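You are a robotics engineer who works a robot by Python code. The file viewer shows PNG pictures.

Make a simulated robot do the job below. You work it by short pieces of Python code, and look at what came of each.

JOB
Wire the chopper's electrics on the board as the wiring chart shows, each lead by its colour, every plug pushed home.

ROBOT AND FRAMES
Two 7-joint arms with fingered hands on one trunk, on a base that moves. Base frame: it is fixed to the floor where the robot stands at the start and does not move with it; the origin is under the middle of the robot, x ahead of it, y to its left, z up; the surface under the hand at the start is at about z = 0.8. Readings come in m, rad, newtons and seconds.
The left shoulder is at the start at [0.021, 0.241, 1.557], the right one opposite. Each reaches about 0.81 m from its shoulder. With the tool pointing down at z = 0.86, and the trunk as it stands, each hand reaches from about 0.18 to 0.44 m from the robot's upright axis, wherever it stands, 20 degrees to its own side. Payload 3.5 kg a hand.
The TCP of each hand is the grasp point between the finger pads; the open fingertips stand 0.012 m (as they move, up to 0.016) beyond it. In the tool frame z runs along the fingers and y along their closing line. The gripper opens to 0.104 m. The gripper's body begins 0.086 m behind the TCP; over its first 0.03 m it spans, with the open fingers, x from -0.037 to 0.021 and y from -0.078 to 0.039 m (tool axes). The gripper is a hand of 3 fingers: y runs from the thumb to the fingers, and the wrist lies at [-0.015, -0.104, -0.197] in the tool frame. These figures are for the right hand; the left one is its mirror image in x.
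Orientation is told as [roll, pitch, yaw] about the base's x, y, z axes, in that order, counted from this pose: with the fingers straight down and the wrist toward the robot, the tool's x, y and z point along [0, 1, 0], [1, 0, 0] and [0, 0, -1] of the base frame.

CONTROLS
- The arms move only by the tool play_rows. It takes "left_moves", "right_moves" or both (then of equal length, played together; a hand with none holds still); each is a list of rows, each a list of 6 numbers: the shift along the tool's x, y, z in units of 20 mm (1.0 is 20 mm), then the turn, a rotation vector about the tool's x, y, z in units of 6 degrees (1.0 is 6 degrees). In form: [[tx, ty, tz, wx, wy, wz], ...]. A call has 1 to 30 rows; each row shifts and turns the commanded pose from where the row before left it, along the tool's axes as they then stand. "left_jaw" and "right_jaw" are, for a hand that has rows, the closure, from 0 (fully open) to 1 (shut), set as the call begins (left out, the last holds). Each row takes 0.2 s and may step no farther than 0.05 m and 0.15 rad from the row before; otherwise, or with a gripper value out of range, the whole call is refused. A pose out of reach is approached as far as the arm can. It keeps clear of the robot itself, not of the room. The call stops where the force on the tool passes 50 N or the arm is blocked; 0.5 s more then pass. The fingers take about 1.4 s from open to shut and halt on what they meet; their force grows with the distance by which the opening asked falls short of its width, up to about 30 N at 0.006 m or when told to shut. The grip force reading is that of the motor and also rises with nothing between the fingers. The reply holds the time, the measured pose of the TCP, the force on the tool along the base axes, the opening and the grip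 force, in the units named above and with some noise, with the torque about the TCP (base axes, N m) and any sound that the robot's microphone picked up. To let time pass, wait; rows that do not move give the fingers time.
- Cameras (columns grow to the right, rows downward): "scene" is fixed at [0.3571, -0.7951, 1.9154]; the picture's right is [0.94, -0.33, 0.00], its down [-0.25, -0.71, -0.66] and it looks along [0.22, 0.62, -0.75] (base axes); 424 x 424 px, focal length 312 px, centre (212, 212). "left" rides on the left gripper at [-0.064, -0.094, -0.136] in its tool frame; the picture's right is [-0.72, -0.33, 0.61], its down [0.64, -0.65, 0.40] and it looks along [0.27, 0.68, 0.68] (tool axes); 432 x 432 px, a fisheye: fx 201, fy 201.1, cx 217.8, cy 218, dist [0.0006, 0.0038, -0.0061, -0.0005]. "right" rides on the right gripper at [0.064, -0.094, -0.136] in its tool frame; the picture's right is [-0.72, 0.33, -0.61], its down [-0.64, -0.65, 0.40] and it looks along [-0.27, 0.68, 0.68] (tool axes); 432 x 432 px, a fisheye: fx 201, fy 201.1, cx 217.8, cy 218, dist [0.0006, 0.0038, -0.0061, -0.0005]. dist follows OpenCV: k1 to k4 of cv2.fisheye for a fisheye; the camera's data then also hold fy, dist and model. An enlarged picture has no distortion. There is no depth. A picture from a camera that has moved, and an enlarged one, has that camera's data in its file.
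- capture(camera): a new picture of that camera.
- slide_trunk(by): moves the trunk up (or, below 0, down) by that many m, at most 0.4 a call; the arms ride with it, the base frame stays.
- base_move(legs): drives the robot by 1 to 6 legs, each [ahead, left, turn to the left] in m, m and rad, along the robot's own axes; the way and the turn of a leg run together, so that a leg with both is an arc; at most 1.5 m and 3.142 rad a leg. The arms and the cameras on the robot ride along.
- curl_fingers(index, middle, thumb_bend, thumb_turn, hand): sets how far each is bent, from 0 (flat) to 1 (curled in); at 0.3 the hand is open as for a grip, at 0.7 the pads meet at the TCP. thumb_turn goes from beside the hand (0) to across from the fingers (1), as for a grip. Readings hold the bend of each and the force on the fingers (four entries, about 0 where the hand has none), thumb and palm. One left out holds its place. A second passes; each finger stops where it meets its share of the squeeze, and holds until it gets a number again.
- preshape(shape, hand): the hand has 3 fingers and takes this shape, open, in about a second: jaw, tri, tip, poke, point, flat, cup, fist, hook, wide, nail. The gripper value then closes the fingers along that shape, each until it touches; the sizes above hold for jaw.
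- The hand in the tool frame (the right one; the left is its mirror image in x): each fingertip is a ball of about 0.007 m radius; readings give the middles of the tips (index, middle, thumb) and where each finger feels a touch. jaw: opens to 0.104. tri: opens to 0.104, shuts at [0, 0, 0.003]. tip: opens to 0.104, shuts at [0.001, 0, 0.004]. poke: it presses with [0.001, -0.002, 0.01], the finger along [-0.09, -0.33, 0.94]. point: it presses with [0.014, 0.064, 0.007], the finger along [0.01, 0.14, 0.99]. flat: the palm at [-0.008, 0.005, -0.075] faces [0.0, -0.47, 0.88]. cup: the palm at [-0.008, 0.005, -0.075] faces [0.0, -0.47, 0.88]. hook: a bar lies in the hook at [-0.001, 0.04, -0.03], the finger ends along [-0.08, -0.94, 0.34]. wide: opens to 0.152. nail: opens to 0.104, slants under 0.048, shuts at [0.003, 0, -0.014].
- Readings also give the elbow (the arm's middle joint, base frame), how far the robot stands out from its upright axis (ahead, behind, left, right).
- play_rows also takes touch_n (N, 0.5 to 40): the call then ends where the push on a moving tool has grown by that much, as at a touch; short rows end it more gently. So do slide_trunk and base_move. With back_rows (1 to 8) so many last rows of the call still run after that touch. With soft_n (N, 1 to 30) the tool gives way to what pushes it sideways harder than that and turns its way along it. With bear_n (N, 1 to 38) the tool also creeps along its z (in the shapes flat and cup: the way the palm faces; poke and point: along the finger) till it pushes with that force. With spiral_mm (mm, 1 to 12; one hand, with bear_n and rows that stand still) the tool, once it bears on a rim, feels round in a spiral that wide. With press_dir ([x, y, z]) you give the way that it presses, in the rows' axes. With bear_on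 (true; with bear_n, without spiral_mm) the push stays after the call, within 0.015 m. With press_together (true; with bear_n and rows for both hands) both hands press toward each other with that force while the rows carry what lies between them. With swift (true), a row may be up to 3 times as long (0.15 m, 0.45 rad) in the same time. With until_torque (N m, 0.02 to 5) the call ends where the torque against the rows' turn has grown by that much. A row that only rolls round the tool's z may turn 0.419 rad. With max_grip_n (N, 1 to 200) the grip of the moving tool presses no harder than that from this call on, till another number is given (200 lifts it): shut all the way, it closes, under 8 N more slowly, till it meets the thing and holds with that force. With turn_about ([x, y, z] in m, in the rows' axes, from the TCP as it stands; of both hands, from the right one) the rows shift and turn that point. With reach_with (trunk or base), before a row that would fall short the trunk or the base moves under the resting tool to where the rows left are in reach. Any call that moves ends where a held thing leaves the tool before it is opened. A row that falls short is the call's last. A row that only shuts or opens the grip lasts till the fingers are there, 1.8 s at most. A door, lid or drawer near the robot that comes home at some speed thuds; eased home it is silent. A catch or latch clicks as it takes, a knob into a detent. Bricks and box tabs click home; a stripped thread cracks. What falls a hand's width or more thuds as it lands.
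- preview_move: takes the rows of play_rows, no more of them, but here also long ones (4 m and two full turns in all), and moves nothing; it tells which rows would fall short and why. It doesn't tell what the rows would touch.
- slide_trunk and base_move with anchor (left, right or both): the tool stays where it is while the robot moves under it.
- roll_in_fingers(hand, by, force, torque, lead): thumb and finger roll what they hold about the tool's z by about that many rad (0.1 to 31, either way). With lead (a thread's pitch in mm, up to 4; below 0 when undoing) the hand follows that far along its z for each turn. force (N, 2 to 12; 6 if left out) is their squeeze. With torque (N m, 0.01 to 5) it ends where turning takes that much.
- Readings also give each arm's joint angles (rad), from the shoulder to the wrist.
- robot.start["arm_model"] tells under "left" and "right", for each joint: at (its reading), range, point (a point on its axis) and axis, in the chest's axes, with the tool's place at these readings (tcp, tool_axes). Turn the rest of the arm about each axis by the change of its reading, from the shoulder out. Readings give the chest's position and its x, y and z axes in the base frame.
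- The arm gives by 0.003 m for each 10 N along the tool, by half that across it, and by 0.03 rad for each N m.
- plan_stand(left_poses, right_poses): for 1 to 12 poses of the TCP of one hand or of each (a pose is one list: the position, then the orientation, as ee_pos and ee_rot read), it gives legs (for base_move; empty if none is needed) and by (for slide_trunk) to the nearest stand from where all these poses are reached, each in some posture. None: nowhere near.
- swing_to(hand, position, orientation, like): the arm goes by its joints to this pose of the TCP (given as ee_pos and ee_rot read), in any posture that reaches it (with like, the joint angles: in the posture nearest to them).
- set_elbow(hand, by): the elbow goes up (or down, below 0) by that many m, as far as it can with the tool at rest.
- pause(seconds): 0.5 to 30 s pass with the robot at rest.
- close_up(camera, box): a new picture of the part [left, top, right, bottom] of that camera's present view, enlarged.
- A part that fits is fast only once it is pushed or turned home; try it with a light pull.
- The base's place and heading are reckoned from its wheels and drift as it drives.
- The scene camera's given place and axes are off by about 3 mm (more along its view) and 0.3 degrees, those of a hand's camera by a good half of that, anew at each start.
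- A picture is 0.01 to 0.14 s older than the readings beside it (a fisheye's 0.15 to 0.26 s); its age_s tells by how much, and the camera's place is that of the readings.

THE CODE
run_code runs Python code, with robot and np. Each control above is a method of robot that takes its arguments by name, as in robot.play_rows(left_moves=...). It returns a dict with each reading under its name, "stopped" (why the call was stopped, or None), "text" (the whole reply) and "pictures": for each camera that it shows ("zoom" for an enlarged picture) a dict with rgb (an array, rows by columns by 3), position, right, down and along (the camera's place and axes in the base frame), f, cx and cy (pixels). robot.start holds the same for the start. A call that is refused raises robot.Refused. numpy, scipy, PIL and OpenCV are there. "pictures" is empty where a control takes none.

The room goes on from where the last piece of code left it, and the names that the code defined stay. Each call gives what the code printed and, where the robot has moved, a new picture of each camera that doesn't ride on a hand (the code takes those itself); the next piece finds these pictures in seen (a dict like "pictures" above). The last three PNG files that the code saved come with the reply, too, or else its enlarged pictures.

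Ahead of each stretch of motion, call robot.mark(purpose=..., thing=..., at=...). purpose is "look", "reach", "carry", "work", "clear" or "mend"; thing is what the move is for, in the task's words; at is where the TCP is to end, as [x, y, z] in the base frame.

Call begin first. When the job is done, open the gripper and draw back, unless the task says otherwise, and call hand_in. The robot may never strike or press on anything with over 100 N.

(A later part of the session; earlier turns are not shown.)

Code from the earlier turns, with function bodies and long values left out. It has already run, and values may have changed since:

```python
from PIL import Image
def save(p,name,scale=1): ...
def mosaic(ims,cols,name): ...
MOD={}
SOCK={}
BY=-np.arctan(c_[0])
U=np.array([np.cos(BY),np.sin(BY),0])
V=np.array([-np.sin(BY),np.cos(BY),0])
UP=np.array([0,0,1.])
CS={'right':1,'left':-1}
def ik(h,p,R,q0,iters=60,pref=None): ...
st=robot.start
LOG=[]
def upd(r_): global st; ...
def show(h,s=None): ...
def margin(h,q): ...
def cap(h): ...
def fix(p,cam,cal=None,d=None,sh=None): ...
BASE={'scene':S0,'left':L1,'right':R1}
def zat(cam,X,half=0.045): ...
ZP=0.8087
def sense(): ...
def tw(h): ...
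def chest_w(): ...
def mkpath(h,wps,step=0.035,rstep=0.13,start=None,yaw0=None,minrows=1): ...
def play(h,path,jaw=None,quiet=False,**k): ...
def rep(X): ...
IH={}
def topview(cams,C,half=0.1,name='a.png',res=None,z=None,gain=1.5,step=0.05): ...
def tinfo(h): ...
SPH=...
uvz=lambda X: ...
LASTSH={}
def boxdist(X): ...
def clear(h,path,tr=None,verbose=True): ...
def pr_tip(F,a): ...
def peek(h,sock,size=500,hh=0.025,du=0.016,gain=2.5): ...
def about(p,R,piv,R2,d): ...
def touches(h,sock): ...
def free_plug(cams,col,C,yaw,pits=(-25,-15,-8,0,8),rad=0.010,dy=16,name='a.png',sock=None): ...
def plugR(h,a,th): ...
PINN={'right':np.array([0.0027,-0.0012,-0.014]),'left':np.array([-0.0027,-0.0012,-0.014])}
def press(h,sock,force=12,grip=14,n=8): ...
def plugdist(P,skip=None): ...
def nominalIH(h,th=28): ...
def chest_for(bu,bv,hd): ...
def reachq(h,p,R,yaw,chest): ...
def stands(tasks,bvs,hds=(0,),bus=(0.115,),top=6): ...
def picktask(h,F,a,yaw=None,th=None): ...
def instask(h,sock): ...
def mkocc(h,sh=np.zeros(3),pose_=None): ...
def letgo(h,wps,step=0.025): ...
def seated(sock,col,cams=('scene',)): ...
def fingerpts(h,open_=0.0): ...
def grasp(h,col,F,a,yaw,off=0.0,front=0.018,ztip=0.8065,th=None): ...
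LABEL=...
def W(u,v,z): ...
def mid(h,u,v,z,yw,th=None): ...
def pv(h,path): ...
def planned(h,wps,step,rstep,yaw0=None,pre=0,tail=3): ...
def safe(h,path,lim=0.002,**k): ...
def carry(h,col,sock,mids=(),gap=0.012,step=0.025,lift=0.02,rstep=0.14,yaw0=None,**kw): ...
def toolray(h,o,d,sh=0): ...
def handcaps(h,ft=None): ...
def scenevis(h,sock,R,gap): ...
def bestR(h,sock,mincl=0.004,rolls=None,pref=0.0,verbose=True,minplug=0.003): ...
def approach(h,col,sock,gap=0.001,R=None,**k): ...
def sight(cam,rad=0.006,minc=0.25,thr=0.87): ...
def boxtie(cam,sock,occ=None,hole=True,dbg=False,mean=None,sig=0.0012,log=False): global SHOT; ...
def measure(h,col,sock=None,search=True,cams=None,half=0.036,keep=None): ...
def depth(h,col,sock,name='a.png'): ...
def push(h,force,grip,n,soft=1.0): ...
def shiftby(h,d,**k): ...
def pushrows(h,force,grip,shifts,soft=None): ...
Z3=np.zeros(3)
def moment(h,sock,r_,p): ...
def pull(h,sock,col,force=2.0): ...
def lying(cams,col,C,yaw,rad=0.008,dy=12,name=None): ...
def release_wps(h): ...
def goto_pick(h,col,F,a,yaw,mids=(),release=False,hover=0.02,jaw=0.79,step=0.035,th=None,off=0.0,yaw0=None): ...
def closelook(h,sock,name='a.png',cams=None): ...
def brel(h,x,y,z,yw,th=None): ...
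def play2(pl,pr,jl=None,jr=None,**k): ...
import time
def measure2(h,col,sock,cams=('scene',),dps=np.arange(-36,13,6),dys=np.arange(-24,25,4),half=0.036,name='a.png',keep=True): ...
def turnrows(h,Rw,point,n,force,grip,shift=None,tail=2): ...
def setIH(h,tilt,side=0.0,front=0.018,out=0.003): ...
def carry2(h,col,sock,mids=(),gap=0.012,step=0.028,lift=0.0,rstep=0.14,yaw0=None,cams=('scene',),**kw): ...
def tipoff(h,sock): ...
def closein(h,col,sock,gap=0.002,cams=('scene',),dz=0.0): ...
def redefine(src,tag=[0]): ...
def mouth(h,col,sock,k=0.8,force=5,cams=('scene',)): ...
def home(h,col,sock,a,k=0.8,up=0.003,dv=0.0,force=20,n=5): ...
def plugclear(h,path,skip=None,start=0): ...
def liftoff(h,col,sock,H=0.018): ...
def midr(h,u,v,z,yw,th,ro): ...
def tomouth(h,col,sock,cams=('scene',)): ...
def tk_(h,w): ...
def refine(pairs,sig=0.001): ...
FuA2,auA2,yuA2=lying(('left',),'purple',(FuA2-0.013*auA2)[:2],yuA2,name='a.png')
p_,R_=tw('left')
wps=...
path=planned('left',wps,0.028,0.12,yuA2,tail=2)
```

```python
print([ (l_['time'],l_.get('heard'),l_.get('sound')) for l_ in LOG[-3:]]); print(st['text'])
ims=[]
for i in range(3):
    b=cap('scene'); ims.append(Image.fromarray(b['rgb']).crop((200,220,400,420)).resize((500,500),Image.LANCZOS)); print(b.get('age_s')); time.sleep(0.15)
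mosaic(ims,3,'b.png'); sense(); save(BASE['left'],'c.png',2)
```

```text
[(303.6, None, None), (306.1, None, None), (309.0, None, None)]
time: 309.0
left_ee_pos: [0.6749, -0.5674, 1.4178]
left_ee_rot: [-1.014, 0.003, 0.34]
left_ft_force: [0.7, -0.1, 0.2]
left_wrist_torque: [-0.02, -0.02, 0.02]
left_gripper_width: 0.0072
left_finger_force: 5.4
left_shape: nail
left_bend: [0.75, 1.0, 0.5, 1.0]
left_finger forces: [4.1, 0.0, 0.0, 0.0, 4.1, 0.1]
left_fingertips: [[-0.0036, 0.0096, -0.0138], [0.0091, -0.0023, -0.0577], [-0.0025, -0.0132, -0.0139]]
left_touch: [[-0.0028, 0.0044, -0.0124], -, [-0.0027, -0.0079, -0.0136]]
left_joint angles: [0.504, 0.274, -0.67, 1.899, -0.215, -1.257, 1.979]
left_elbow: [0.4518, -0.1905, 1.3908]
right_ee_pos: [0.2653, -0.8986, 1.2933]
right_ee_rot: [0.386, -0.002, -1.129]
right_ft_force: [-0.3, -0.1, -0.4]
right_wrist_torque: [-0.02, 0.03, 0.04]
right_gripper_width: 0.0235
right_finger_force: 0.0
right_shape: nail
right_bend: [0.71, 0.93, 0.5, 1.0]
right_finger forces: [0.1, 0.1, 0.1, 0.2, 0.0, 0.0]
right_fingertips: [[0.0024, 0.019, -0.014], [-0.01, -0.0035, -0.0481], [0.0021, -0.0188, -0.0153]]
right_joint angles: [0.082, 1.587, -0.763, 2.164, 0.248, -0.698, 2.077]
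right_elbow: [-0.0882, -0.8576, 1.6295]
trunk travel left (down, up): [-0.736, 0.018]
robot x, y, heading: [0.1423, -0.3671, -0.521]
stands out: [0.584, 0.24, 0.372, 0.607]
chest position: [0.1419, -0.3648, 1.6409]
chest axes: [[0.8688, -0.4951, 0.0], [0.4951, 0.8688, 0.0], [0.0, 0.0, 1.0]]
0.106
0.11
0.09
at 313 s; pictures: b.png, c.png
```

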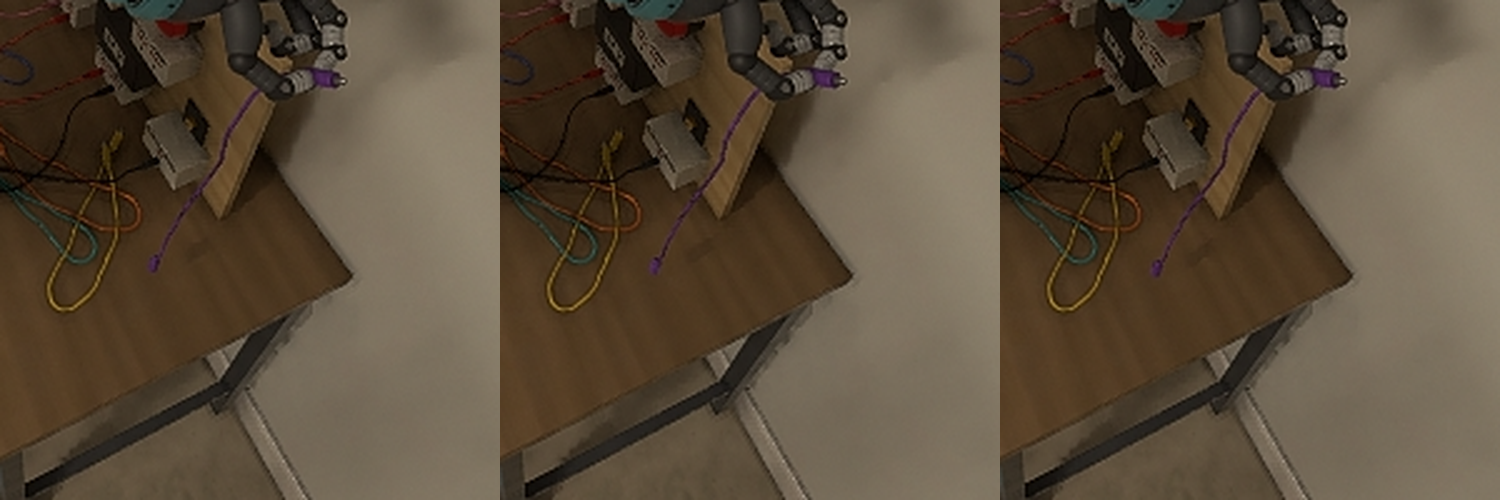

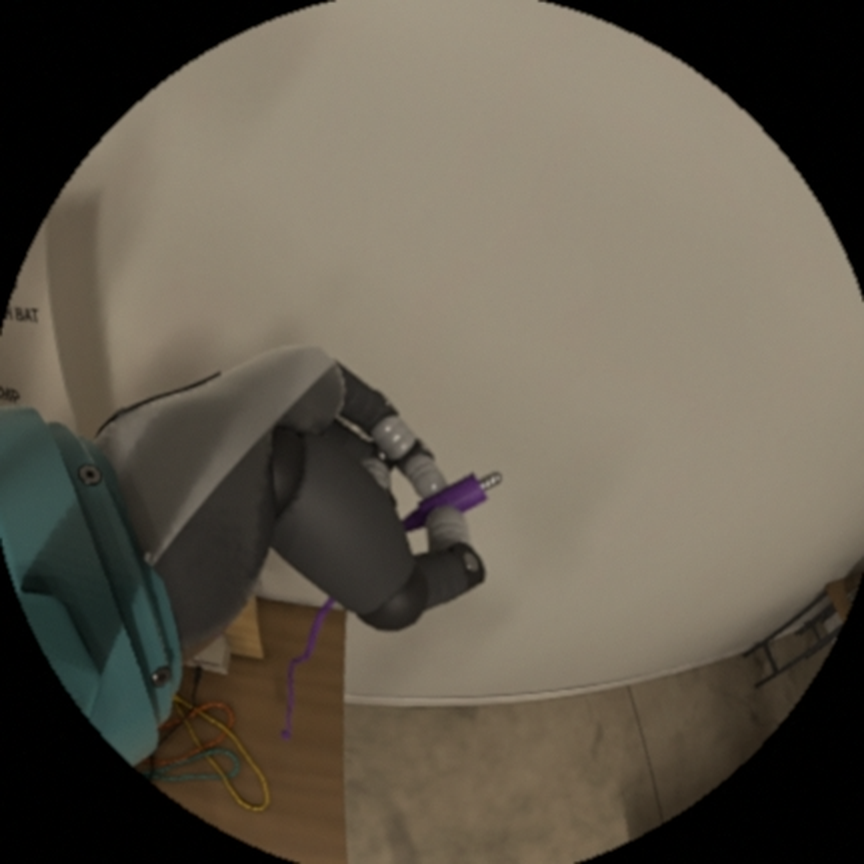

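```python
BASE['scene']=cap('scene')
topview(('scene',),(0.52,0.17),0.22,name='a.png',gain=2.0)
topview(('scene',),(0.54,-0.29),0.22,name='b.png',gain=1.8)
def ikscan(h,w,ch,q0):
    c,Rc_=ch; q,e,P=ik(h,Rc_.T@(w[0]-c),Rc_.T@w[1],q0,iters=40); return margin(h,q).min()-30*e,q,P@Rc_.T+c
q0=np.array(st['left_joint angles']); print(MOD['left']['rng'])
ch=chest_for(0.115,-0.12,-0.25)
for P_ in ((0.57,-0.25,1.42),(0.57,-0.05,1.42),(0.57,0.14,1.42),(0.5,0.15,1.41),(0.61,0.15,1.41)):
    out=[]
    for yw in range(-90,31,15):
        for th in (45,60,75):
            m,q,P=ikscan('left',mid('left',*P_,yw,np.radians(th)),ch,q0); out.append((round(m,2),yw,th,q.round(2).tolist(),np.round(uvz(P[3]),2).tolist()))
    out.sort(key=lambda x:-x[0]); print(P_)
    for o in out[:4]: print('   ',o)
```

```text
[[-1.1519  2.9671]
 [-0.4014  2.5656]
 [-2.5656  2.5656]
 [ 0.0349  2.5133]
 [-2.8623  2.8623]
 [-2.0071  2.0071]
 [-3.002   3.002 ]]
(0.57, -0.25, 1.42)
    (np.float64(0.58), -90, 75, [0.45, 0.48, -0.8, 1.93, 0.33, -0.52, 1.75], [0.36, 0.2, 1.4])
    (np.float64(0.51), -90, 45, [0.68, 0.37, -0.84, 2.0, 0.39, -1.22, 1.52], [0.4, 0.15, 1.43])
    (np.float64(0.51), -90, 60, [0.55, 0.45, -0.8, 2.0, 0.38, -0.89, 1.61], [0.38, 0.18, 1.41])
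    (np.float64(0.49), -75, 75, [0.27, 0.29, -0.72, 2.03, -0.14, -0.75, 1.94], [0.3, 0.15, 1.36])
(0.57, -0.05, 1.42)
    (np.float64(0.44), -90, 75, [0.27, 1.21, -0.75, 2.07, 0.71, -0.01, 1.74], [0.31, 0.36, 1.53])
    (np.float64(0.34), 0, 75, [0.04, -0.06, -0.7, 2.02, -1.38, -1.63, 2.46], [0.22, 0.07, 1.34])
    (np.float64(0.33), -90, 60, [0.26, 1.18, -0.58, 2.18, 0.87, -0.41, 1.48], [0.31, 0.36, 1.52])
    (np.float64(0.3), -15, 75, [-0.04, 0.11, -0.67, 2.21, -1.17, -1.44, 2.39], [0.2, 0.12, 1.34])
(0.57, 0.14, 1.42)
    (np.float64(0.61), -90, 60, [-0.2, 1.89, -0.6, 1.9, 0.8, 0.57, 1.82], [0.3, 0.38, 1.71])
    (np.float64(0.47), -90, 45, [-0.11, 2.0, -0.6, 2.04, 0.8, 0.3, 1.75], [0.3, 0.37, 1.75])
    (np.float64(0.28), -75, 45, [-0.73, 1.06, 0.65, 2.23, 1.21, -0.72, 1.0], [0.19, 0.39, 1.53])
    (np.float64(0.27), 30, 75, [0.02, -0.01, -0.29, 2.09, -1.43, -1.74, 2.47], [0.22, 0.09, 1.34])
(0.5, 0.15, 1.41)
    (np.float64(0.29), -90, 45, [-0.83, 0.87, 0.81, 2.22, 1.65, -0.89, 0.39], [0.14, 0.38, 1.51])
    (np.float64(0.24), 30, 75, [-0.23, -0.01, -0.35, 2.27, -1.52, -1.74, 2.51], [0.15, 0.11, 1.34])
    (np.float64(0.15), 30, 60, [-0.13, -0.12, -0.27, 2.36, -1.43, -1.8, 2.16], [0.17, 0.07, 1.34])
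    (np.float64(0.11), -75, 45, [-0.8, 0.71, 0.81, 2.4, 1.27, -0.9, 0.77], [0.11, 0.35, 1.48])
(0.61, 0.15, 1.41)
    (np.float64(0.59), -90, 75, [-0.14, 1.45, -0.39, 1.57, 0.17, 0.71, 2.41], [0.28, 0.39, 1.59])
    (np.float64(0.58), -90, 60, [-0.57, 1.89, -0.24, 1.72, 0.78, 0.64, 1.9], [0.33, 0.37, 1.7])
    (np.float64(0.42), -75, 45, [-0.72, 1.25, 0.55, 2.06, 1.29, -0.54, 1.0], [0.23, 0.4, 1.56])
    (np.float64(0.42), -60, 75, [-0.73, 1.03, 0.35, 2.04, 0.24, -0.03, 2.18], [0.18, 0.38, 1.51])
at 315 s; pictures: a.png, b.png
```

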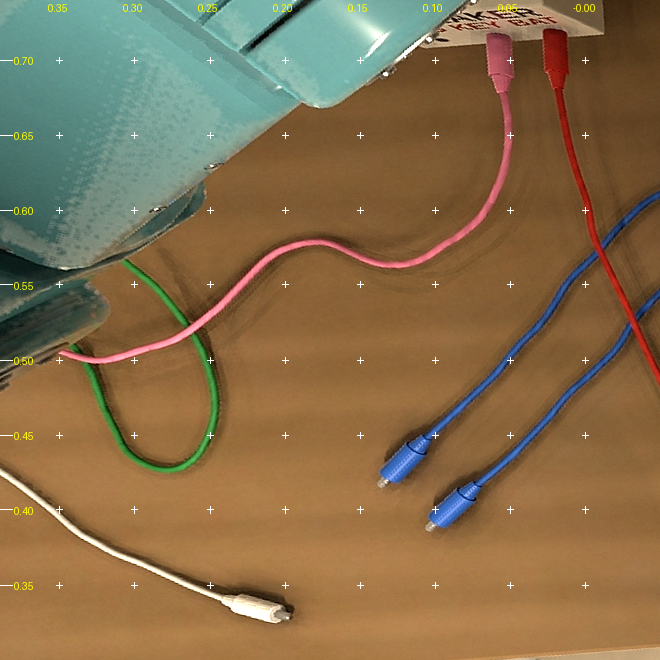

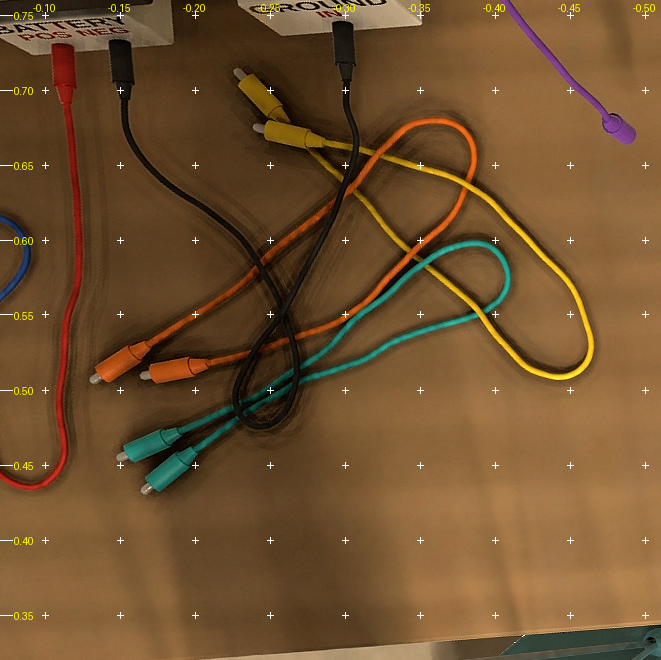

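```python
ch=chest_w(); q0=np.array(st['left_joint angles']); print('shoulder',uvz(ch[0]+ch[1]@np.array([0.0,0.241,0])), 'pinch',uvz(tw('left')[0]+tw('left')[1]@PINN['left']))
for P_ in ((0.42,-0.56,1.41),(0.42,-0.50,1.385),(0.45,-0.40,1.33),(0.50,-0.28,1.27),(0.55,-0.15,1.25)):
    out=[]
    for yw in range(-120,1,15):
        for th in (35,45,60,75):
            m,q,P=ikscan('left',mid('left',*P_,yw,np.radians(th)),ch,q0); out.append((round(m,2),yw,th,q.round(2).tolist(),np.round(uvz(P[3]),2).tolist()))
    out.sort(key=lambda x:-x[0]); print(P_)
    for o in out[:5]: print('   ',o)
# where does the plug hang?
b=fix(BASE['scene'],'scene'); print('hang xy at z 0.86:', (lambda o,d: o+d*(0.86-o[2])/d[2])(b['position'],np.array([0.672,-0.487,ZP-0.002])-b['position']))
```

```text
shoulder [ 0.2466 -0.1695  1.6409] pinch [ 0.6272 -0.5997  1.4294]
(0.42, -0.56, 1.41)
    (np.float64(0.32), -60, 75, [-0.1, 0.08, -1.03, 2.19, -1.22, -1.3, 2.38], [0.25, -0.17, 1.34])
    (np.float64(0.31), -45, 75, [-0.07, -0.09, -1.08, 2.01, -1.43, -1.53, 2.48], [0.23, -0.22, 1.34])
    (np.float64(0.29), -120, 75, [0.27, 0.77, -0.84, 2.22, 0.44, -0.38, 1.69], [0.44, -0.06, 1.42])
    (np.float64(0.25), -60, 60, [-0.0, -0.01, -1.03, 2.26, -1.04, -1.57, 2.04], [0.26, -0.21, 1.34])
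    (np.float64(0.21), -45, 60, [-0.01, -0.19, -1.05, 2.07, -1.28, -1.71, 2.15], [0.23, -0.25, 1.35])
(0.42, -0.5, 1.385)
    (np.float64(0.37), -45, 75, [-0.22, 0.08, -1.05, 2.15, -1.47, -1.47, 2.56], [0.22, -0.15, 1.34])
    (np.float64(0.3), -30, 75, [-0.17, -0.1, -1.05, 1.95, -1.61, -1.68, 2.62], [0.2, -0.21, 1.35])
    (np.float64(0.27), -45, 60, [-0.17, -0.01, -1.04, 2.24, -1.31, -1.63, 2.2], [0.22, -0.18, 1.34])
    (np.float64(0.26), -120, 75, [0.09, 0.97, -0.78, 2.26, 0.36, -0.17, 1.75], [0.42, -0.0, 1.46])
    (np.float64(0.22), -45, 45, [-0.14, -0.18, -0.96, 2.25, -1.24, -1.78, 1.85], [0.2, -0.23, 1.35])
(0.45, -0.4, 1.33)
    (np.float64(0.44), -120, 75, [-0.25, 1.17, -0.59, 2.07, 0.19, 0.28, 1.91], [0.4, 0.05, 1.51])
    (np.float64(0.31), -105, 75, [-0.62, 0.86, -0.22, 2.2, -0.18, 0.06, 2.1], [0.31, 0.06, 1.46])
    (np.float64(0.27), -30, 60, [-0.38, 0.12, -0.86, 2.24, -1.37, -1.62, 2.47], [0.19, -0.12, 1.35])
    (np.float64(0.26), -120, 60, [-0.22, 1.28, -0.58, 2.25, 0.29, -0.04, 1.74], [0.42, 0.06, 1.54])
    (np.float64(0.24), -15, 60, [-0.32, -0.08, -0.82, 2.08, -1.51, -1.76, 2.53], [0.17, -0.18, 1.35])
(0.5, -0.28, 1.27)
    (np.float64(0.69), -120, 75, [-0.46, 1.18, -0.41, 1.62, 0.05, 0.8, 2.03], [0.39, 0.07, 1.52])
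    (np.float64(0.47), -120, 60, [-0.68, 1.33, -0.23, 1.85, 0.11, 0.49, 1.88], [0.4, 0.08, 1.56])
    (np.float64(0.38), -105, 75, [-0.77, 0.89, 0.01, 1.78, -0.15, 0.59, 2.13], [0.3, 0.08, 1.48])
    (np.float64(0.31), -75, 75, [-0.84, 0.13, 0.31, 2.03, -0.96, 0.38, 2.61], [0.12, -0.03, 1.42])
    (np.float64(0.3), -90, 75, [-0.85, 0.54, 0.19, 1.92, -0.48, 0.43, 2.32], [0.21, 0.05, 1.45])
(0.55, -0.15, 1.25)
    (np.float64(0.68), -120, 75, [-0.34, 1.12, -0.39, 1.02, -0.08, 1.33, 2.14], [0.39, 0.05, 1.5])
    (np.float64(0.46), -120, 60, [-0.69, 1.3, -0.19, 1.34, 0.02, 1.0, 1.96], [0.4, 0.08, 1.56])
    (np.float64(0.45), -105, 75, [-0.7, 0.97, 0.04, 1.27, -0.1, 1.07, 2.17], [0.33, 0.08, 1.49])
    (np.float64(0.37), -60, 75, [-0.76, 0.04, 0.64, 1.81, -0.89, 0.53, 2.63], [0.12, -0.05, 1.41])
    (np.float64(0.33), -75, 75, [-0.82, 0.36, 0.52, 1.66, -0.58, 0.66, 2.46], [0.17, 0.02, 1.43])
hang xy at z 0.86: [ 0.6562 -0.5024  0.86  ]
at 315 s; pictures: none, as the robot has not moved
```

```python
wps=[mid('left',0.50,-0.60,1.415,-62,np.radians(64)),mid('left',0.435,-0.555,1.40,-54,np.radians(66)),mid('left',0.445,-0.47,1.36,-42,np.radians(63)),mid('left',0.485,-0.36,1.31,-28,np.radians(55)),mid('left',0.535,-0.22,1.265,-15,np.radians(42))]
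path=planned('left',wps,0.027,0.1,np.radians(-70),tail=0); print(len(path)); m=clear('left',path)
robot.mark(purpose='carry',thing='purple lead to '+LABEL['breg'],at=rep(SOCK['breg']-0.03*U))
safe('left',path,jaw=1.0,max_grip_n=12); tinfo('left')
BASE['scene']=cap('scene'); topview(('scene',),(0.50,-0.36),0.2,name='b.png',gain=1.8)
```

```text
Traceback (most recent call last):
  File "code167", line 3, in <module>
    path=planned('left',wps,0.027,0.1,np.radians(-70),tail=0); print(len(path)); m=clear('left',path)
  File "code83", line 6, in planned
    raise RuntimeError(t)
RuntimeError: left hand would fall short: row 7, 8, 9, 10, 12 (row 7: the arm would meet the robot's body; short by 0.012 m and 0.017 rad; another posture of the arm reaches the last pose; with reach_with the robot looks for a place from which the rows are in reach)
at 315 s; pictures: scene
```

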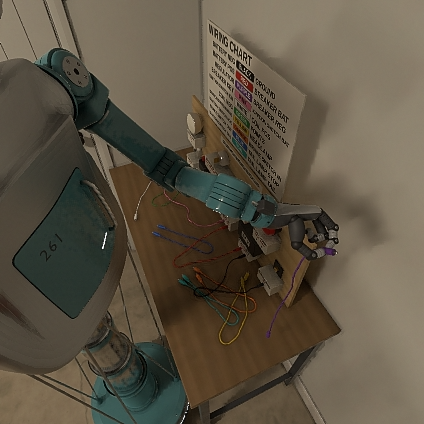

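```python
def tryp(h,wps,yaw0,step=0.027,rstep=0.1):
    path=mkpath(h,wps,step=step,rstep=rstep,yaw0=yaw0); return len(path),pv(h,path)
for du in (0,0.02,0.04):
  for y1,y2,y3,t1 in ((-75,-70,-50,60),(-90,-90,-65,62),(-105,-105,-75,68),(-90,-90,-65,45),(-60,-50,-35,45)):
    wps=[mid('left',0.51+du/2,-0.60,1.415,(y1-70)/2,np.radians(60)),mid('left',0.44+du,-0.555,1.40,y1,np.radians(t1)),mid('left',0.45+du,-0.47,1.35,y2,np.radians(t1)),mid('left',0.50+du,-0.36,1.30,y3,np.radians(50)),mid('left',0.56,-0.24,1.265,-35,np.radians(40))]
    n_,t_=tryp('left',wps,np.radians(-70)); print(du,y1,y2,y3,t1,n_,t_[:150])
```

```text
0 -75 -70 -50 60 24 left hand would fall short: row 8, 9, 10, 11, 12, 13, 14 (row 8: the arm would meet the robot's body; short by 0.008 m and 0.0 rad; another posture of
0 -90 -90 -65 62 25 every row is in reach
0 -105 -105 -75 68 28 every row is in reach
0 -90 -90 -65 45 25 left hand would fall short: row 12, 13, 14 (row 12: joint 4 at its end (1 is at the shoulder); short by 0.018 m and 0.0 rad; another posture of the ar
0 -60 -50 -35 45 24 left hand would fall short: row 8, 9, 10, 11, 12, 14 (row 8: the arm would meet the robot's body; short by 0.013 m and 0.052 rad; another posture of t
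0.02 -75 -70 -50 60 23 every row is in reach
0.02 -90 -90 -65 62 25 every row is in reach
0.02 -105 -105 -75 68 28 every row is in reach
0.02 -90 -90 -65 45 25 every row is in reach
0.02 -60 -50 -35 45 23 left hand would fall short: row 9, 10, 11, 12 (row 9: the arm would meet the robot's body; short by 0.016 m and 0.035 rad; another posture of the arm 
0.04 -75 -70 -50 60 22 every row is in reach
0.04 -90 -90 -65 62 24 every row is in reach
0.04 -105 -105 -75 68 28 every row is in reach
0.04 -90 -90 -65 45 24 every row is in reach
0.04 -60 -50 -35 45 23 every row is in reach
at 315 s; pictures: scene
```

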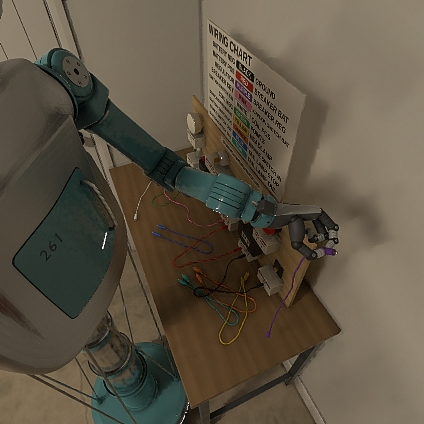

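```python
for du in (-0.02,-0.01,0):
    wps=[mid('left',0.51+du/2,-0.60,1.415,-82,np.radians(61)),mid('left',0.44+du,-0.555,1.395,-96,np.radians(65)),mid('left',0.45+du,-0.47,1.345,-96,np.radians(65)),mid('left',0.50+du,-0.36,1.295,-68,np.radians(52)),mid('left',0.56,-0.24,1.265,-35,np.radians(40))]
    n_,t_=tryp('left',wps,np.radians(-70),rstep=0.11); print(du,n_,t_[:150])
    if 'every' in t_: break
path=planned('left',wps,0.027,0.11,np.radians(-70),tail=0)
robot.mark(purpose='carry',thing='purple lead to '+LABEL['breg'],at=rep(SOCK['breg']-0.03*U))
safe('left',path,jaw=1.0,max_grip_n=12); tinfo('left')
BASE['scene']=cap('scene'); topview(('scene',),(0.50,-0.36),0.2,name='b.png',gain=1.8)
```

```text
-0.02 26 every row is in reach
clear {'table': 0.468, 'board': 0.107, 'cam': 0.242, 'wall': 0.501, 'knob': 0.506, 'ik': 0.0, 'margin': 0.064} end q [-0.6   0.1   0.06  2.38 -0.56 -1.14  1.83]
t 320.7 stopped None | pos [ 0.5798 -0.2034  1.267 ] rot [-0.696  0.001  0.947] F [0.0, 0.3, 0.2] w 0.0062 grip 5.4 [4.9, 0.0, 0.0, 0.0, 5.0, 0.1]
   left joints allow a turn about the tool's z of: [5.236, -1.047]
   err mm [-0.3  0.   1.7] deg [-0.02  0.14 -0.15] q [-0.552, 0.656, -0.243, 2.375, -0.506, -1.44, 2.356]
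   tips [-0.0036, 0.0096, -0.0138] [-0.0033, -0.0124, -0.0148] touch [[-0.0023, 0.0047, -0.0118], None, [-0.0033, -0.0074, -0.0138]] forces [4.9, 0.0, 0.0, 0.0, 5.0, 0.1] mean None
at 321 s; pictures: scene, b.png
```

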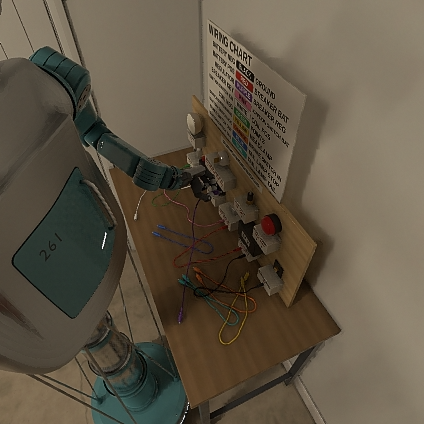

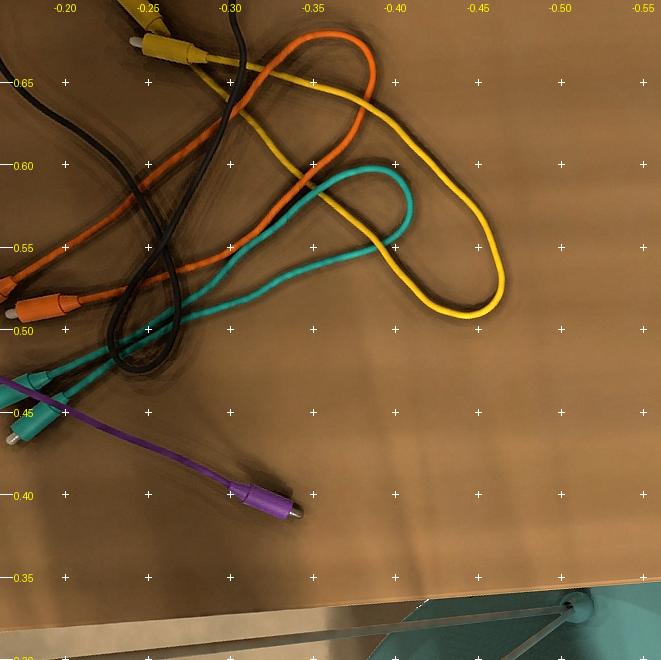

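```python
upd(robot.slide_trunk(by=-0.34)); sense(); show('left'); tinfo('left'); print(st['chest position'])
BASE['scene']=cap('scene')
measure('left','purple',cams=('scene',))
```

```text
t 326.2 stopped None | pos [ 0.5798 -0.2051  0.9264] rot [-0.698  0.     0.945] F [0.8, 0.4, -0.3] w 0.0062 grip 5.3 [4.9, 0.1, 0.0, 0.1, 4.8, 0.0]
   tips [-0.0036, 0.0096, -0.0138] [-0.0033, -0.0124, -0.0148] touch [[-0.0026, 0.0049, -0.0123], None, [-0.0033, -0.007, -0.0144]] forces [4.9, 0.1, 0.0, 0.1, 4.8, 0.0] mean None
[0.1627, -0.377, 1.3016]
  plug ['left'] [80] shift [0. 0. 0.] 0 tip(tool) [-29.   -3.4  -2.1] own-only [-29.   -3.4  -2.1] tilt 18.4 side -1.5 front 18.0 off y -0.5 out 3.6 F z 0.9429
at 326 s; pictures: scene, a.png
```

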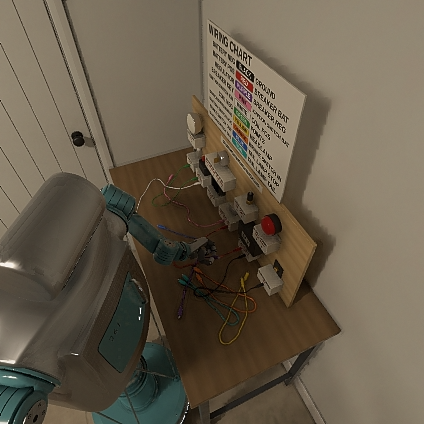

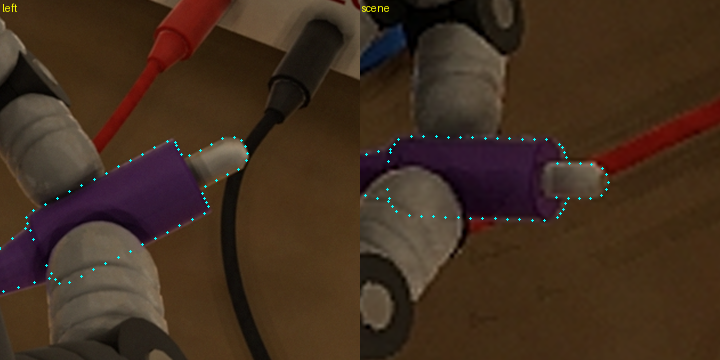

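```python
carry2('left','purple','breg',mids=[midr('left',0.585,-0.09,0.915,-12,30,10),midr('left',0.61,-0.01,0.885,2,25,20)],rolls=np.arange(10,41,2),step=0.026);
```

```text
breg: hand tilt 18 roll 20 clearance 0.0061 to plugs 0.0041 plug pitch 0.2 scene sees 0.74
clear {'table': 0.041, 'board': 0.035, 'cam': 0.013, 'wall': 0.514, 'knob': 0.418, 'ik': 0.0, 'margin': 0.071} end q [-0.13  0.28  0.82  1.74  0.06 -1.51  1.58]
t 329.4 stopped None | pos [0.6567 0.0392 0.8476] rot [-0.318  0.348  1.669] F [0.8, 0.0, -0.5] w 0.0056 grip 5.5 [5.2, 0.1, 0.1, 0.0, 5.2, 0.1]
   left joints allow a turn about the tool's z of: [6.283, -2.269]
   err mm [-2.7  1.  -0.4] deg [ 0.08 -0.17  0.42] q [-0.59, 0.827, 0.426, 1.744, 0.518, -1.285, 2.293]
   tips [-0.0038, 0.0093, -0.0131] [-0.0033, -0.0124, -0.0148] touch [[-0.0037, 0.0037, -0.0134], None, [-0.003, -0.0077, -0.0124]] forces [5.2, 0.1, 0.1, 0.0, 5.2, 0.1] mean [0.11, 0.0, -0.31]
   cand 114 [79. 35.] tip-hole uvz [-15.2   0.8  -2.2] axis yaw,pitch [-0.3  0.2]
   cand 114 [79. 35.] tip-hole uvz [-15.2   0.8  -2.2] axis yaw,pitch [-0.3  0.2]
   cand 114 [79. 35.] tip-hole uvz [-15.2   0.8  -2.3] axis yaw,pitch [-0.2  0. ]
  plug ['left', 'scene'] shift [-0.5 -0.3  0.2] 1 tilt 18.8 side -2.1 front 17.8 off y 0.6 out 5.0
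at 329 s; pictures: scene, a.png
```

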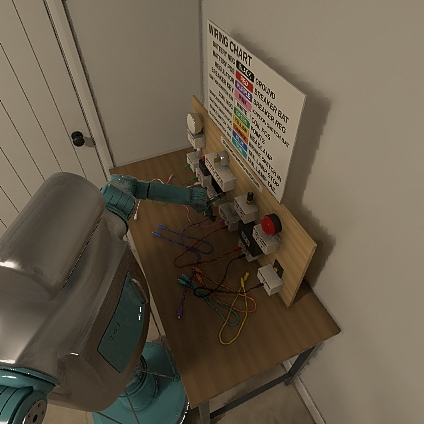

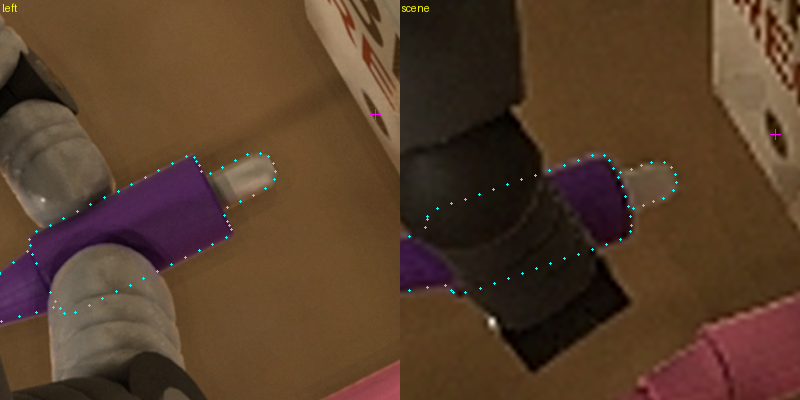

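```python
def camclear(h,ahead=0.0):
    p,R=tw(h); SP=SPH*[CS[h],1,1,1]; p=p+LASTSH[h]+ahead*U
    print('  cam at',np.round(uvz(p+R@SP[-1,:3]),3),'clear',[round(float(boxdist(p+R@s[:3])-s[3]),4) for s in SP[[0,1,2,5,6,-1]]])
F_,a_=closein('left','purple','breg'); camclear('left',0.012); closelook('left','breg',name='b.png')
```

```text
cand 109 [76. 35.] tip-hole uvz [-0.9  0.8 -1.9] axis yaw,pitch [ 0.2 -1.5]
   cand 109 [76. 35.] tip-hole uvz [-0.9  0.8 -2. ] axis yaw,pitch [ 0.2 -1.6]
   cand 109 [76. 35.] tip-hole uvz [-0.9  0.8 -1.9] axis yaw,pitch [ 0.1 -1.5]
  plug ['left', 'scene'] shift [ 0.1 -0.5  0.1] 0 tilt 20.2 side -1.0 front 18.2 off y 0.9 out 5.8
  cam at [ 0.702 -0.046  1.038] clear [0.0186, 0.0127, 0.0176, 0.0118, 0.0354, 0.0051]
at 331 s; pictures: scene, a.png, b.png
```

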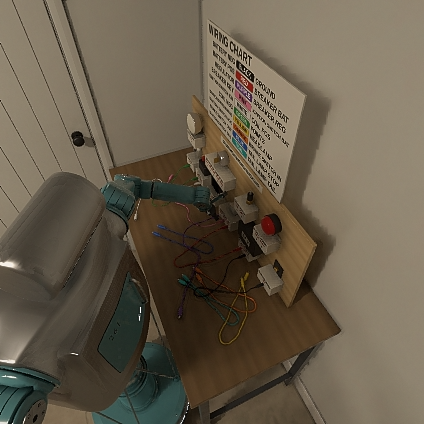

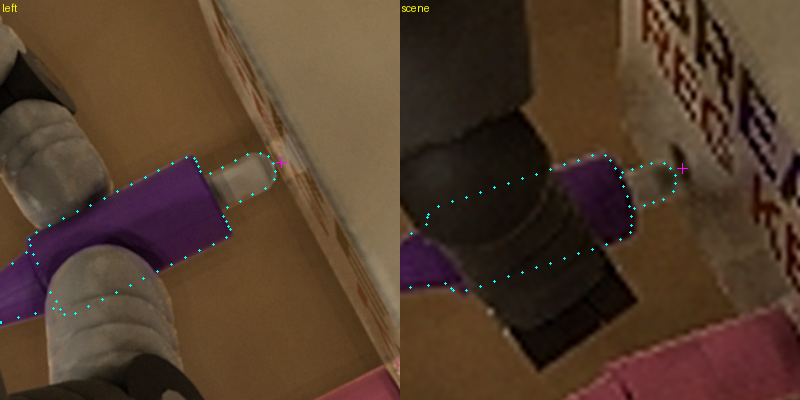

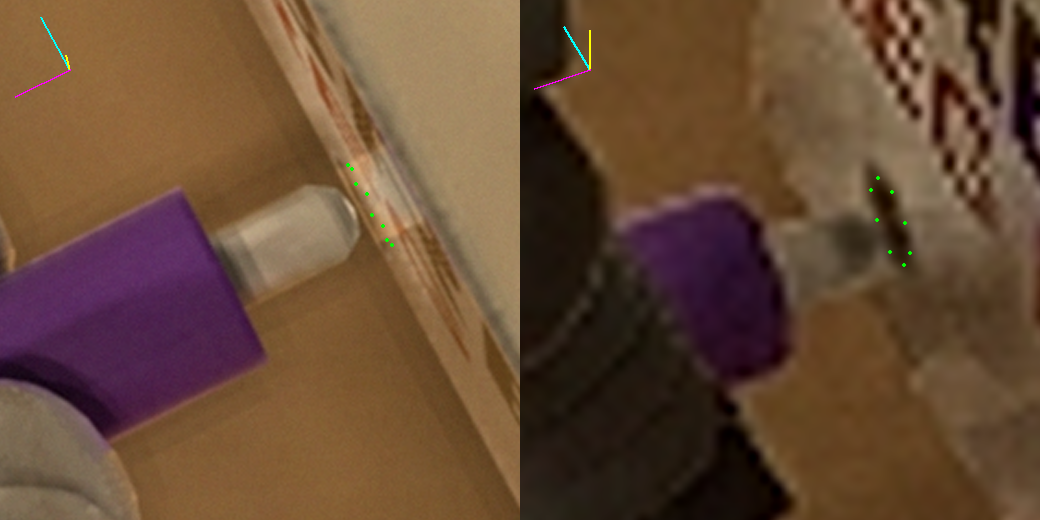

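```python
def mouth(h,col,sock,k=0.95,force=5,cams=('scene',)):
    e=tipoff(h,sock); e=e-(e@U)*U
    robot.mark(purpose='work',thing='press %s plug into %s'%(col,LABEL[sock]),at=rep(tw(h)[0]+0.012*U))
    if np.linalg.norm(e)>0.0008:
        p,R=tw(h); play(h,[(p,R),(p-k*e,R)],quiet=True); print('  centred by',np.round(uvz(tw(h)[0]-p)*1e3,1)); e=0*e
    pushrows(h,force,10,[-k*e,Z3,Z3,Z3]); BASE['scene']=cap('scene')
    r_=measure2(h,col,sock,cams=cams,dps=(-8,-4,0,4,8),dys=(-6,-3,0,3,6),ss=0.06,side0=IH[h][1][1]); touches(h,sock); return r_
F_,a_=mouth('left','purple','breg'); camclear('left',0.008)
```

```text
centred by [ 0.6 -2.5  0.9]
  push 5 N: moved uvz [ 3.2  2.1 -0.4] F [-2.7  0.9  1.5] mean [-2.1  0.6 -0. ] grip 9.8 touch [[-0.0021, 0.0037, -0.0108], None, [-0.0021, -0.0068, -0.0121]] [] None
   cand 98 [67. 32.] tip-hole uvz [ 2.2  0.3 -1. ] axis yaw,pitch [ 0.2 -2.4]
   cand 98 [67. 32.] tip-hole uvz [ 2.2  0.3 -1.1] axis yaw,pitch [ 0.1 -2.4]
   cand 98 [67. 32.] tip-hole uvz [ 2.2  0.2 -0.8] axis yaw,pitch [ 0.1 -2. ]
  plug ['left', 'scene'] shift [ 0.4 -0.3  0.2] 0 tilt 21.1 side -0.7 front 17.3 off y 0.6 out 4.8
   touch uvz [[-25.4, 6.0, -0.1], [-25.5, -3.5, 4.7]] F uvz [-2.1  0.6 -0. ] torque [0.01, -0.05, -0.01]
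  cam at [ 0.703 -0.047  1.039] clear [0.0183, 0.0126, 0.0176, 0.0115, 0.0356, 0.0057]
at 332 s; pictures: scene, a.png
```

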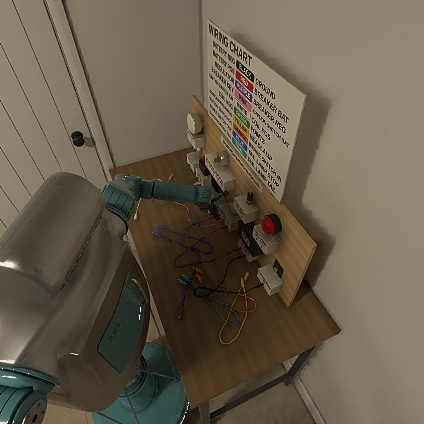

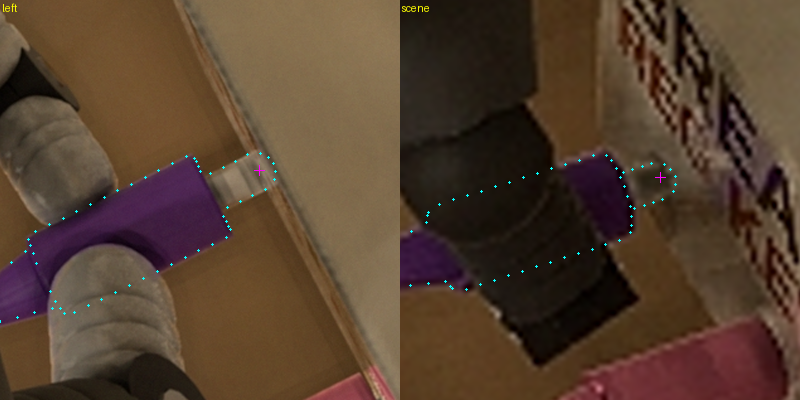

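```python
ok=home('left','purple','breg',a_,up=0.0015,dv=-0.001); camclear('left')
BASE['scene']=cap('scene'); topview(('scene',),(0.46,-0.25),0.16,name='b.png',gain=1.8)
```

```text
turned [ 0.   0.7 -0.1] F [-18.2   1.1   0.3] grip 26.2 ['heard: snap'] None
  gap 1.0 mm, aside 0.0, angle 0, score 54 | pinch uvz [-16.3   1.1   3.7]
   touch uvz [[-14.3, 6.1, -1.1], [-15.5, -4.1, 2.6]] F uvz [-15.5   0.7  -1.3] torque [0.01, -0.2, 0.08]
  pull: F 5.5 moved mm -5.5 [] None
  cam at [ 0.699 -0.049  1.041] clear [0.0204, 0.0162, 0.0215, 0.0153, 0.0394, 0.0077]
at 335 s; pictures: scene, a.png, b.png
```

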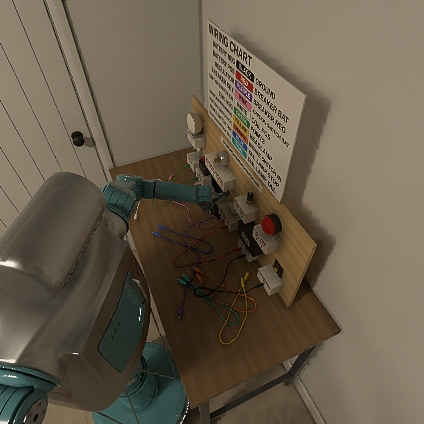

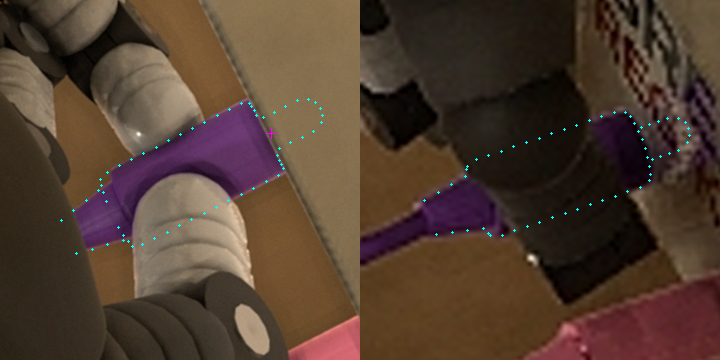

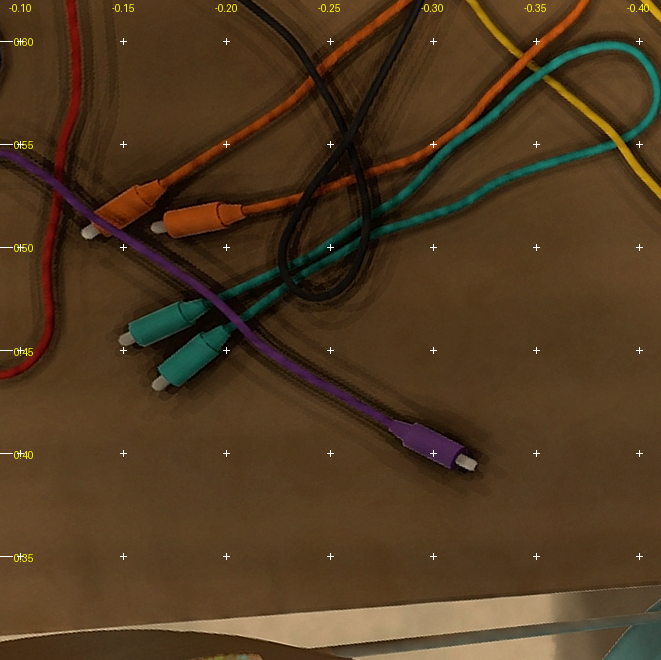

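```python
FuB,auB,yuB=lying(('scene',),'purple',(0.403,-0.30),np.radians(-115),rad=0.008,name='a.png')
tB=picktask('left',FuB,auB,yuB)
wps=release_wps('left')+[mid('left',0.56,-0.10,0.915,-35),mid('left',0.44,-0.28,0.885,-95),(tB[1]+0.045*UP,tB[2],yuB),(tB[1]+0.0*UP,tB[2],yuB)]
print(tryp('left',wps,BY,0.03,0.14)); pth=mkpath('left',wps,step=0.03,rstep=0.14,yaw0=BY); clear('left',pth)
nominalIH('left'); _=stands([tB,instask('left','reg')],np.arange(-0.35,-0.04,0.05),hds=(-0.58,-0.42,-0.28),top=8)
```

```text
lying purple ('scene',) (0.89, [0.84]) F [ 0.3979 -0.3129  0.8061] yaw -116.8
(22, 'every row is in reach')
clear {'table': -0.003, 'board': 0.016, 'cam': 0.007, 'wall': 0.485, 'knob': 0.398, 'ik': 0.0, 'margin': 0.083} end q [-0.74  0.49 -0.19  2.04  0.49 -0.36  0.39]
  reg: hand tilt 28 roll 0 clearance 0.0095 to plugs 0.0551 plug pitch -0.0 scene sees 1.00
   (0.115, np.float64(-0.25), -0.42, [0.62, 0.6], [[0.27, 0.08, 1.03], [0.3, 0.06, 1.03]])
   (0.115, np.float64(-0.25), -0.28, [0.69, 0.59], [[0.25, 0.07, 1.02], [0.3, 0.06, 1.02]])
   (0.115, np.float64(-0.3), -0.28, [0.61, 0.57], [[0.25, 0.07, 1.04], [0.3, 0.03, 1.03]])
   (0.115, np.float64(-0.2), -0.28, [0.68, 0.56], [[0.26, 0.08, 1.01], [0.31, 0.08, 1.02]])
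   (0.115, np.float64(-0.25), -0.58, [0.55, 0.61], [[0.3, 0.08, 1.04], [0.31, 0.07, 1.04]])
   (0.115, np.float64(-0.3), -0.42, [0.55, 0.62], [[0.27, 0.07, 1.05], [0.3, 0.04, 1.04]])
   (0.115, np.float64(-0.35), -0.28, [0.56, 0.54], [[0.25, 0.05, 1.06], [0.3, 0.01, 1.04]])
   (0.115, np.float64(-0.2), -0.42, [0.71, 0.53], [[0.28, 0.08, 1.01], [0.31, 0.08, 1.02]])
at 335 s; pictures: scene, a.png
```

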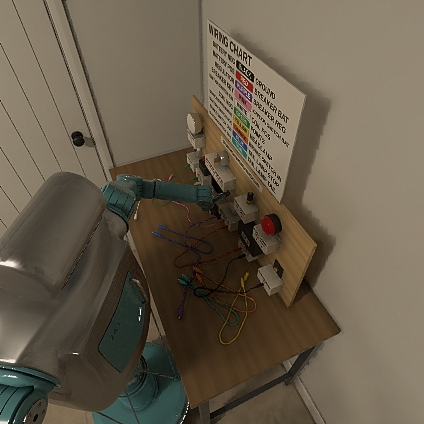

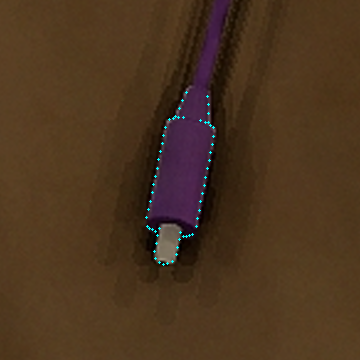

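```python
robot.mark(purpose='clear',thing='purple lead',at=rep(tw('left')[0]-0.026*U+0.022*UP))
goto_pick('left','purple',FuB,auB,yuB,mids=[mid('left',0.56,-0.10,0.915,-35),mid('left',0.44,-0.28,0.885,-95)],release=True,step=0.032)
F2_,a2_,y2_=lying(('left',),'purple',(FuB-0.013*auB)[:2],yuB,name='b.png')
BASE['scene']=cap('scene'); mosaic(seated('breg','purple'),1,'c.png')
if np.linalg.norm(F2_-FuB)<0.008 and not st['stopped']: grasp('left','purple',F2_,a2_,y2_,front=0.02,ztip=0.807)
```

```text
clear {'table': 0.017, 'board': 0.016, 'cam': 0.007, 'wall': 0.485, 'knob': 0.395, 'ik': 0.0, 'margin': 0.084} end q [-0.78  0.52 -0.17  2.12  0.43 -0.4   0.48]
t 341.8 stopped None | pos [ 0.4044 -0.3074  0.8101] rot [-0.524  0.002 -0.477] F [0.2, 0.3, -0.2] w 0.0219 grip 0.0 [0.1, 0.0, 0.0, 0.1, 0.0, 0.0]
   left joints allow a turn about the tool's z of: [4.887, -1.92]
   err mm [-1.7  1.1 -1.7] deg [0.3  0.09 0.18] q [-0.644, 0.833, -0.476, 2.121, -0.318, -0.375, 1.466]
  lying purple ('left',) (0.79, [0.63]) F [ 0.3974 -0.3127  0.8061] yaw -117.4
  gap mm breg [('scene', -1.0, 65)]
  down: err [-0.9 -1.3  0.3] F [0.4, 1.0, 3.5] [1.3, 0.0, 0.1, 0.0, 1.9, 0.0] tips z [0.8059, 0.8087]
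   tips [-0.003, 0.01, -0.0135] [-0.0036, -0.0143, -0.0161] touch [[-0.0017, 0.0059, -0.0119], None, [-0.0035, -0.0072, -0.0135]] forces [3.9, 0.1, 0.1, 0.0, 3.7, 0.1] mean [-0.17, -0.01, 1.92]
  closed: w 0.009 tips z [0.8065, 0.809]
  plug ['left'] [79] shift [0. 0. 0.] 0 tip(tool) [-27.1  -3.9   0.1] own-only [-27.1  -3.9   0.1] tilt 30.0 side -0.9 front 17.5 off y -0.5 out 1.4 F z 0.8067
at 344 s; pictures: scene, b.png, c.png, a.png
```

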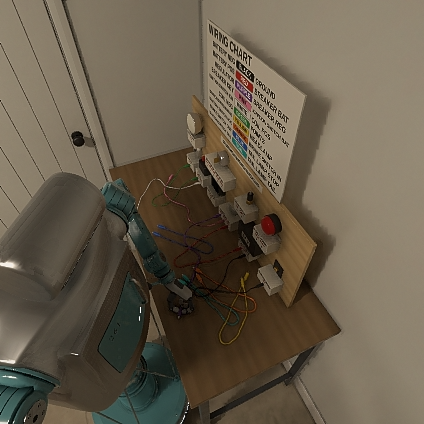

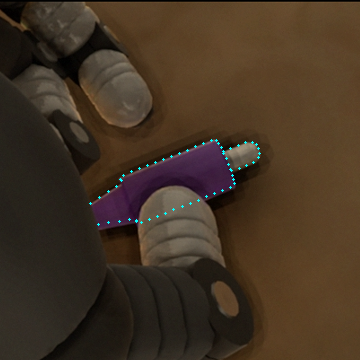

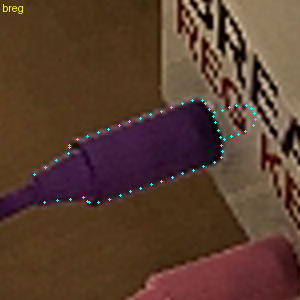

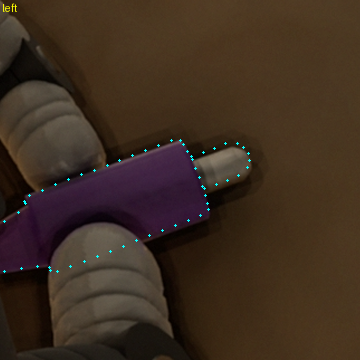

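```python
setIH('left',26,-1,0.0175,0.003)
carry2('left','purple','reg',lift=0.022,mids=[mid('left',0.43,-0.28,0.885,-100),mid('left',0.54,-0.08,0.905,-45,np.radians(28)),mid('left',0.59,0.08,0.89,-8,np.radians(27))],rolls=[0],yaw0=y2_,step=0.032);
```

```text
reg: hand tilt 27 roll 0 clearance 0.0050 to plugs 0.0567 plug pitch 1.0 scene sees 1.00
clear {'table': -0.002, 'board': 0.036, 'cam': 0.027, 'wall': 0.418, 'knob': 0.351, 'ik': 0.0, 'margin': 0.031} end q [-0.05  0.18  1.04  1.6  -0.29 -1.07  1.41]
t 349.4 stopped None | pos [0.6538 0.1476 0.8443] rot [-0.469  0.003  1.651] F [-0.3, 0.3, -0.3] w 0.005 grip 5.3 [5.1, 0.1, 0.1, 0.1, 5.5, 0.0]
   left joints allow a turn about the tool's z of: [6.283, -2.618]
   err mm [-1.4 -2.2 -1.4] deg [-0.23  0.07 -0.11] q [-0.401, 0.456, 0.688, 1.606, -0.089, -1.155, 1.927]
   tips [-0.0038, 0.0086, -0.0134] [-0.0026, -0.0133, -0.015] touch [[-0.0035, 0.0035, -0.0121], None, [-0.0029, -0.0075, -0.0126]] forces [5.1, 0.1, 0.1, 0.1, 5.5, 0.0] mean [-0.02, 0.19, 0.05]
   cand 124 [82. 42.] tip-hole uvz [-12.5  -3.2  -4.1] axis yaw,pitch [-0.7 -1. ]
   cand 124 [82. 42.] tip-hole uvz [-12.5  -3.3  -4. ] axis yaw,pitch [-0.8 -0.9]
   cand 112 [74. 41.] tip-hole uvz [-12.4  -4.6  -2.2] axis yaw,pitch [-5.7  5.8]
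  plug ['left', 'scene'] shift [ 0.6 -0.7 -0.4] 1 tilt 27.9 side -1.6 front 18.4 off y -0.1 out 3.3
at 349 s; pictures: scene, a.png
```

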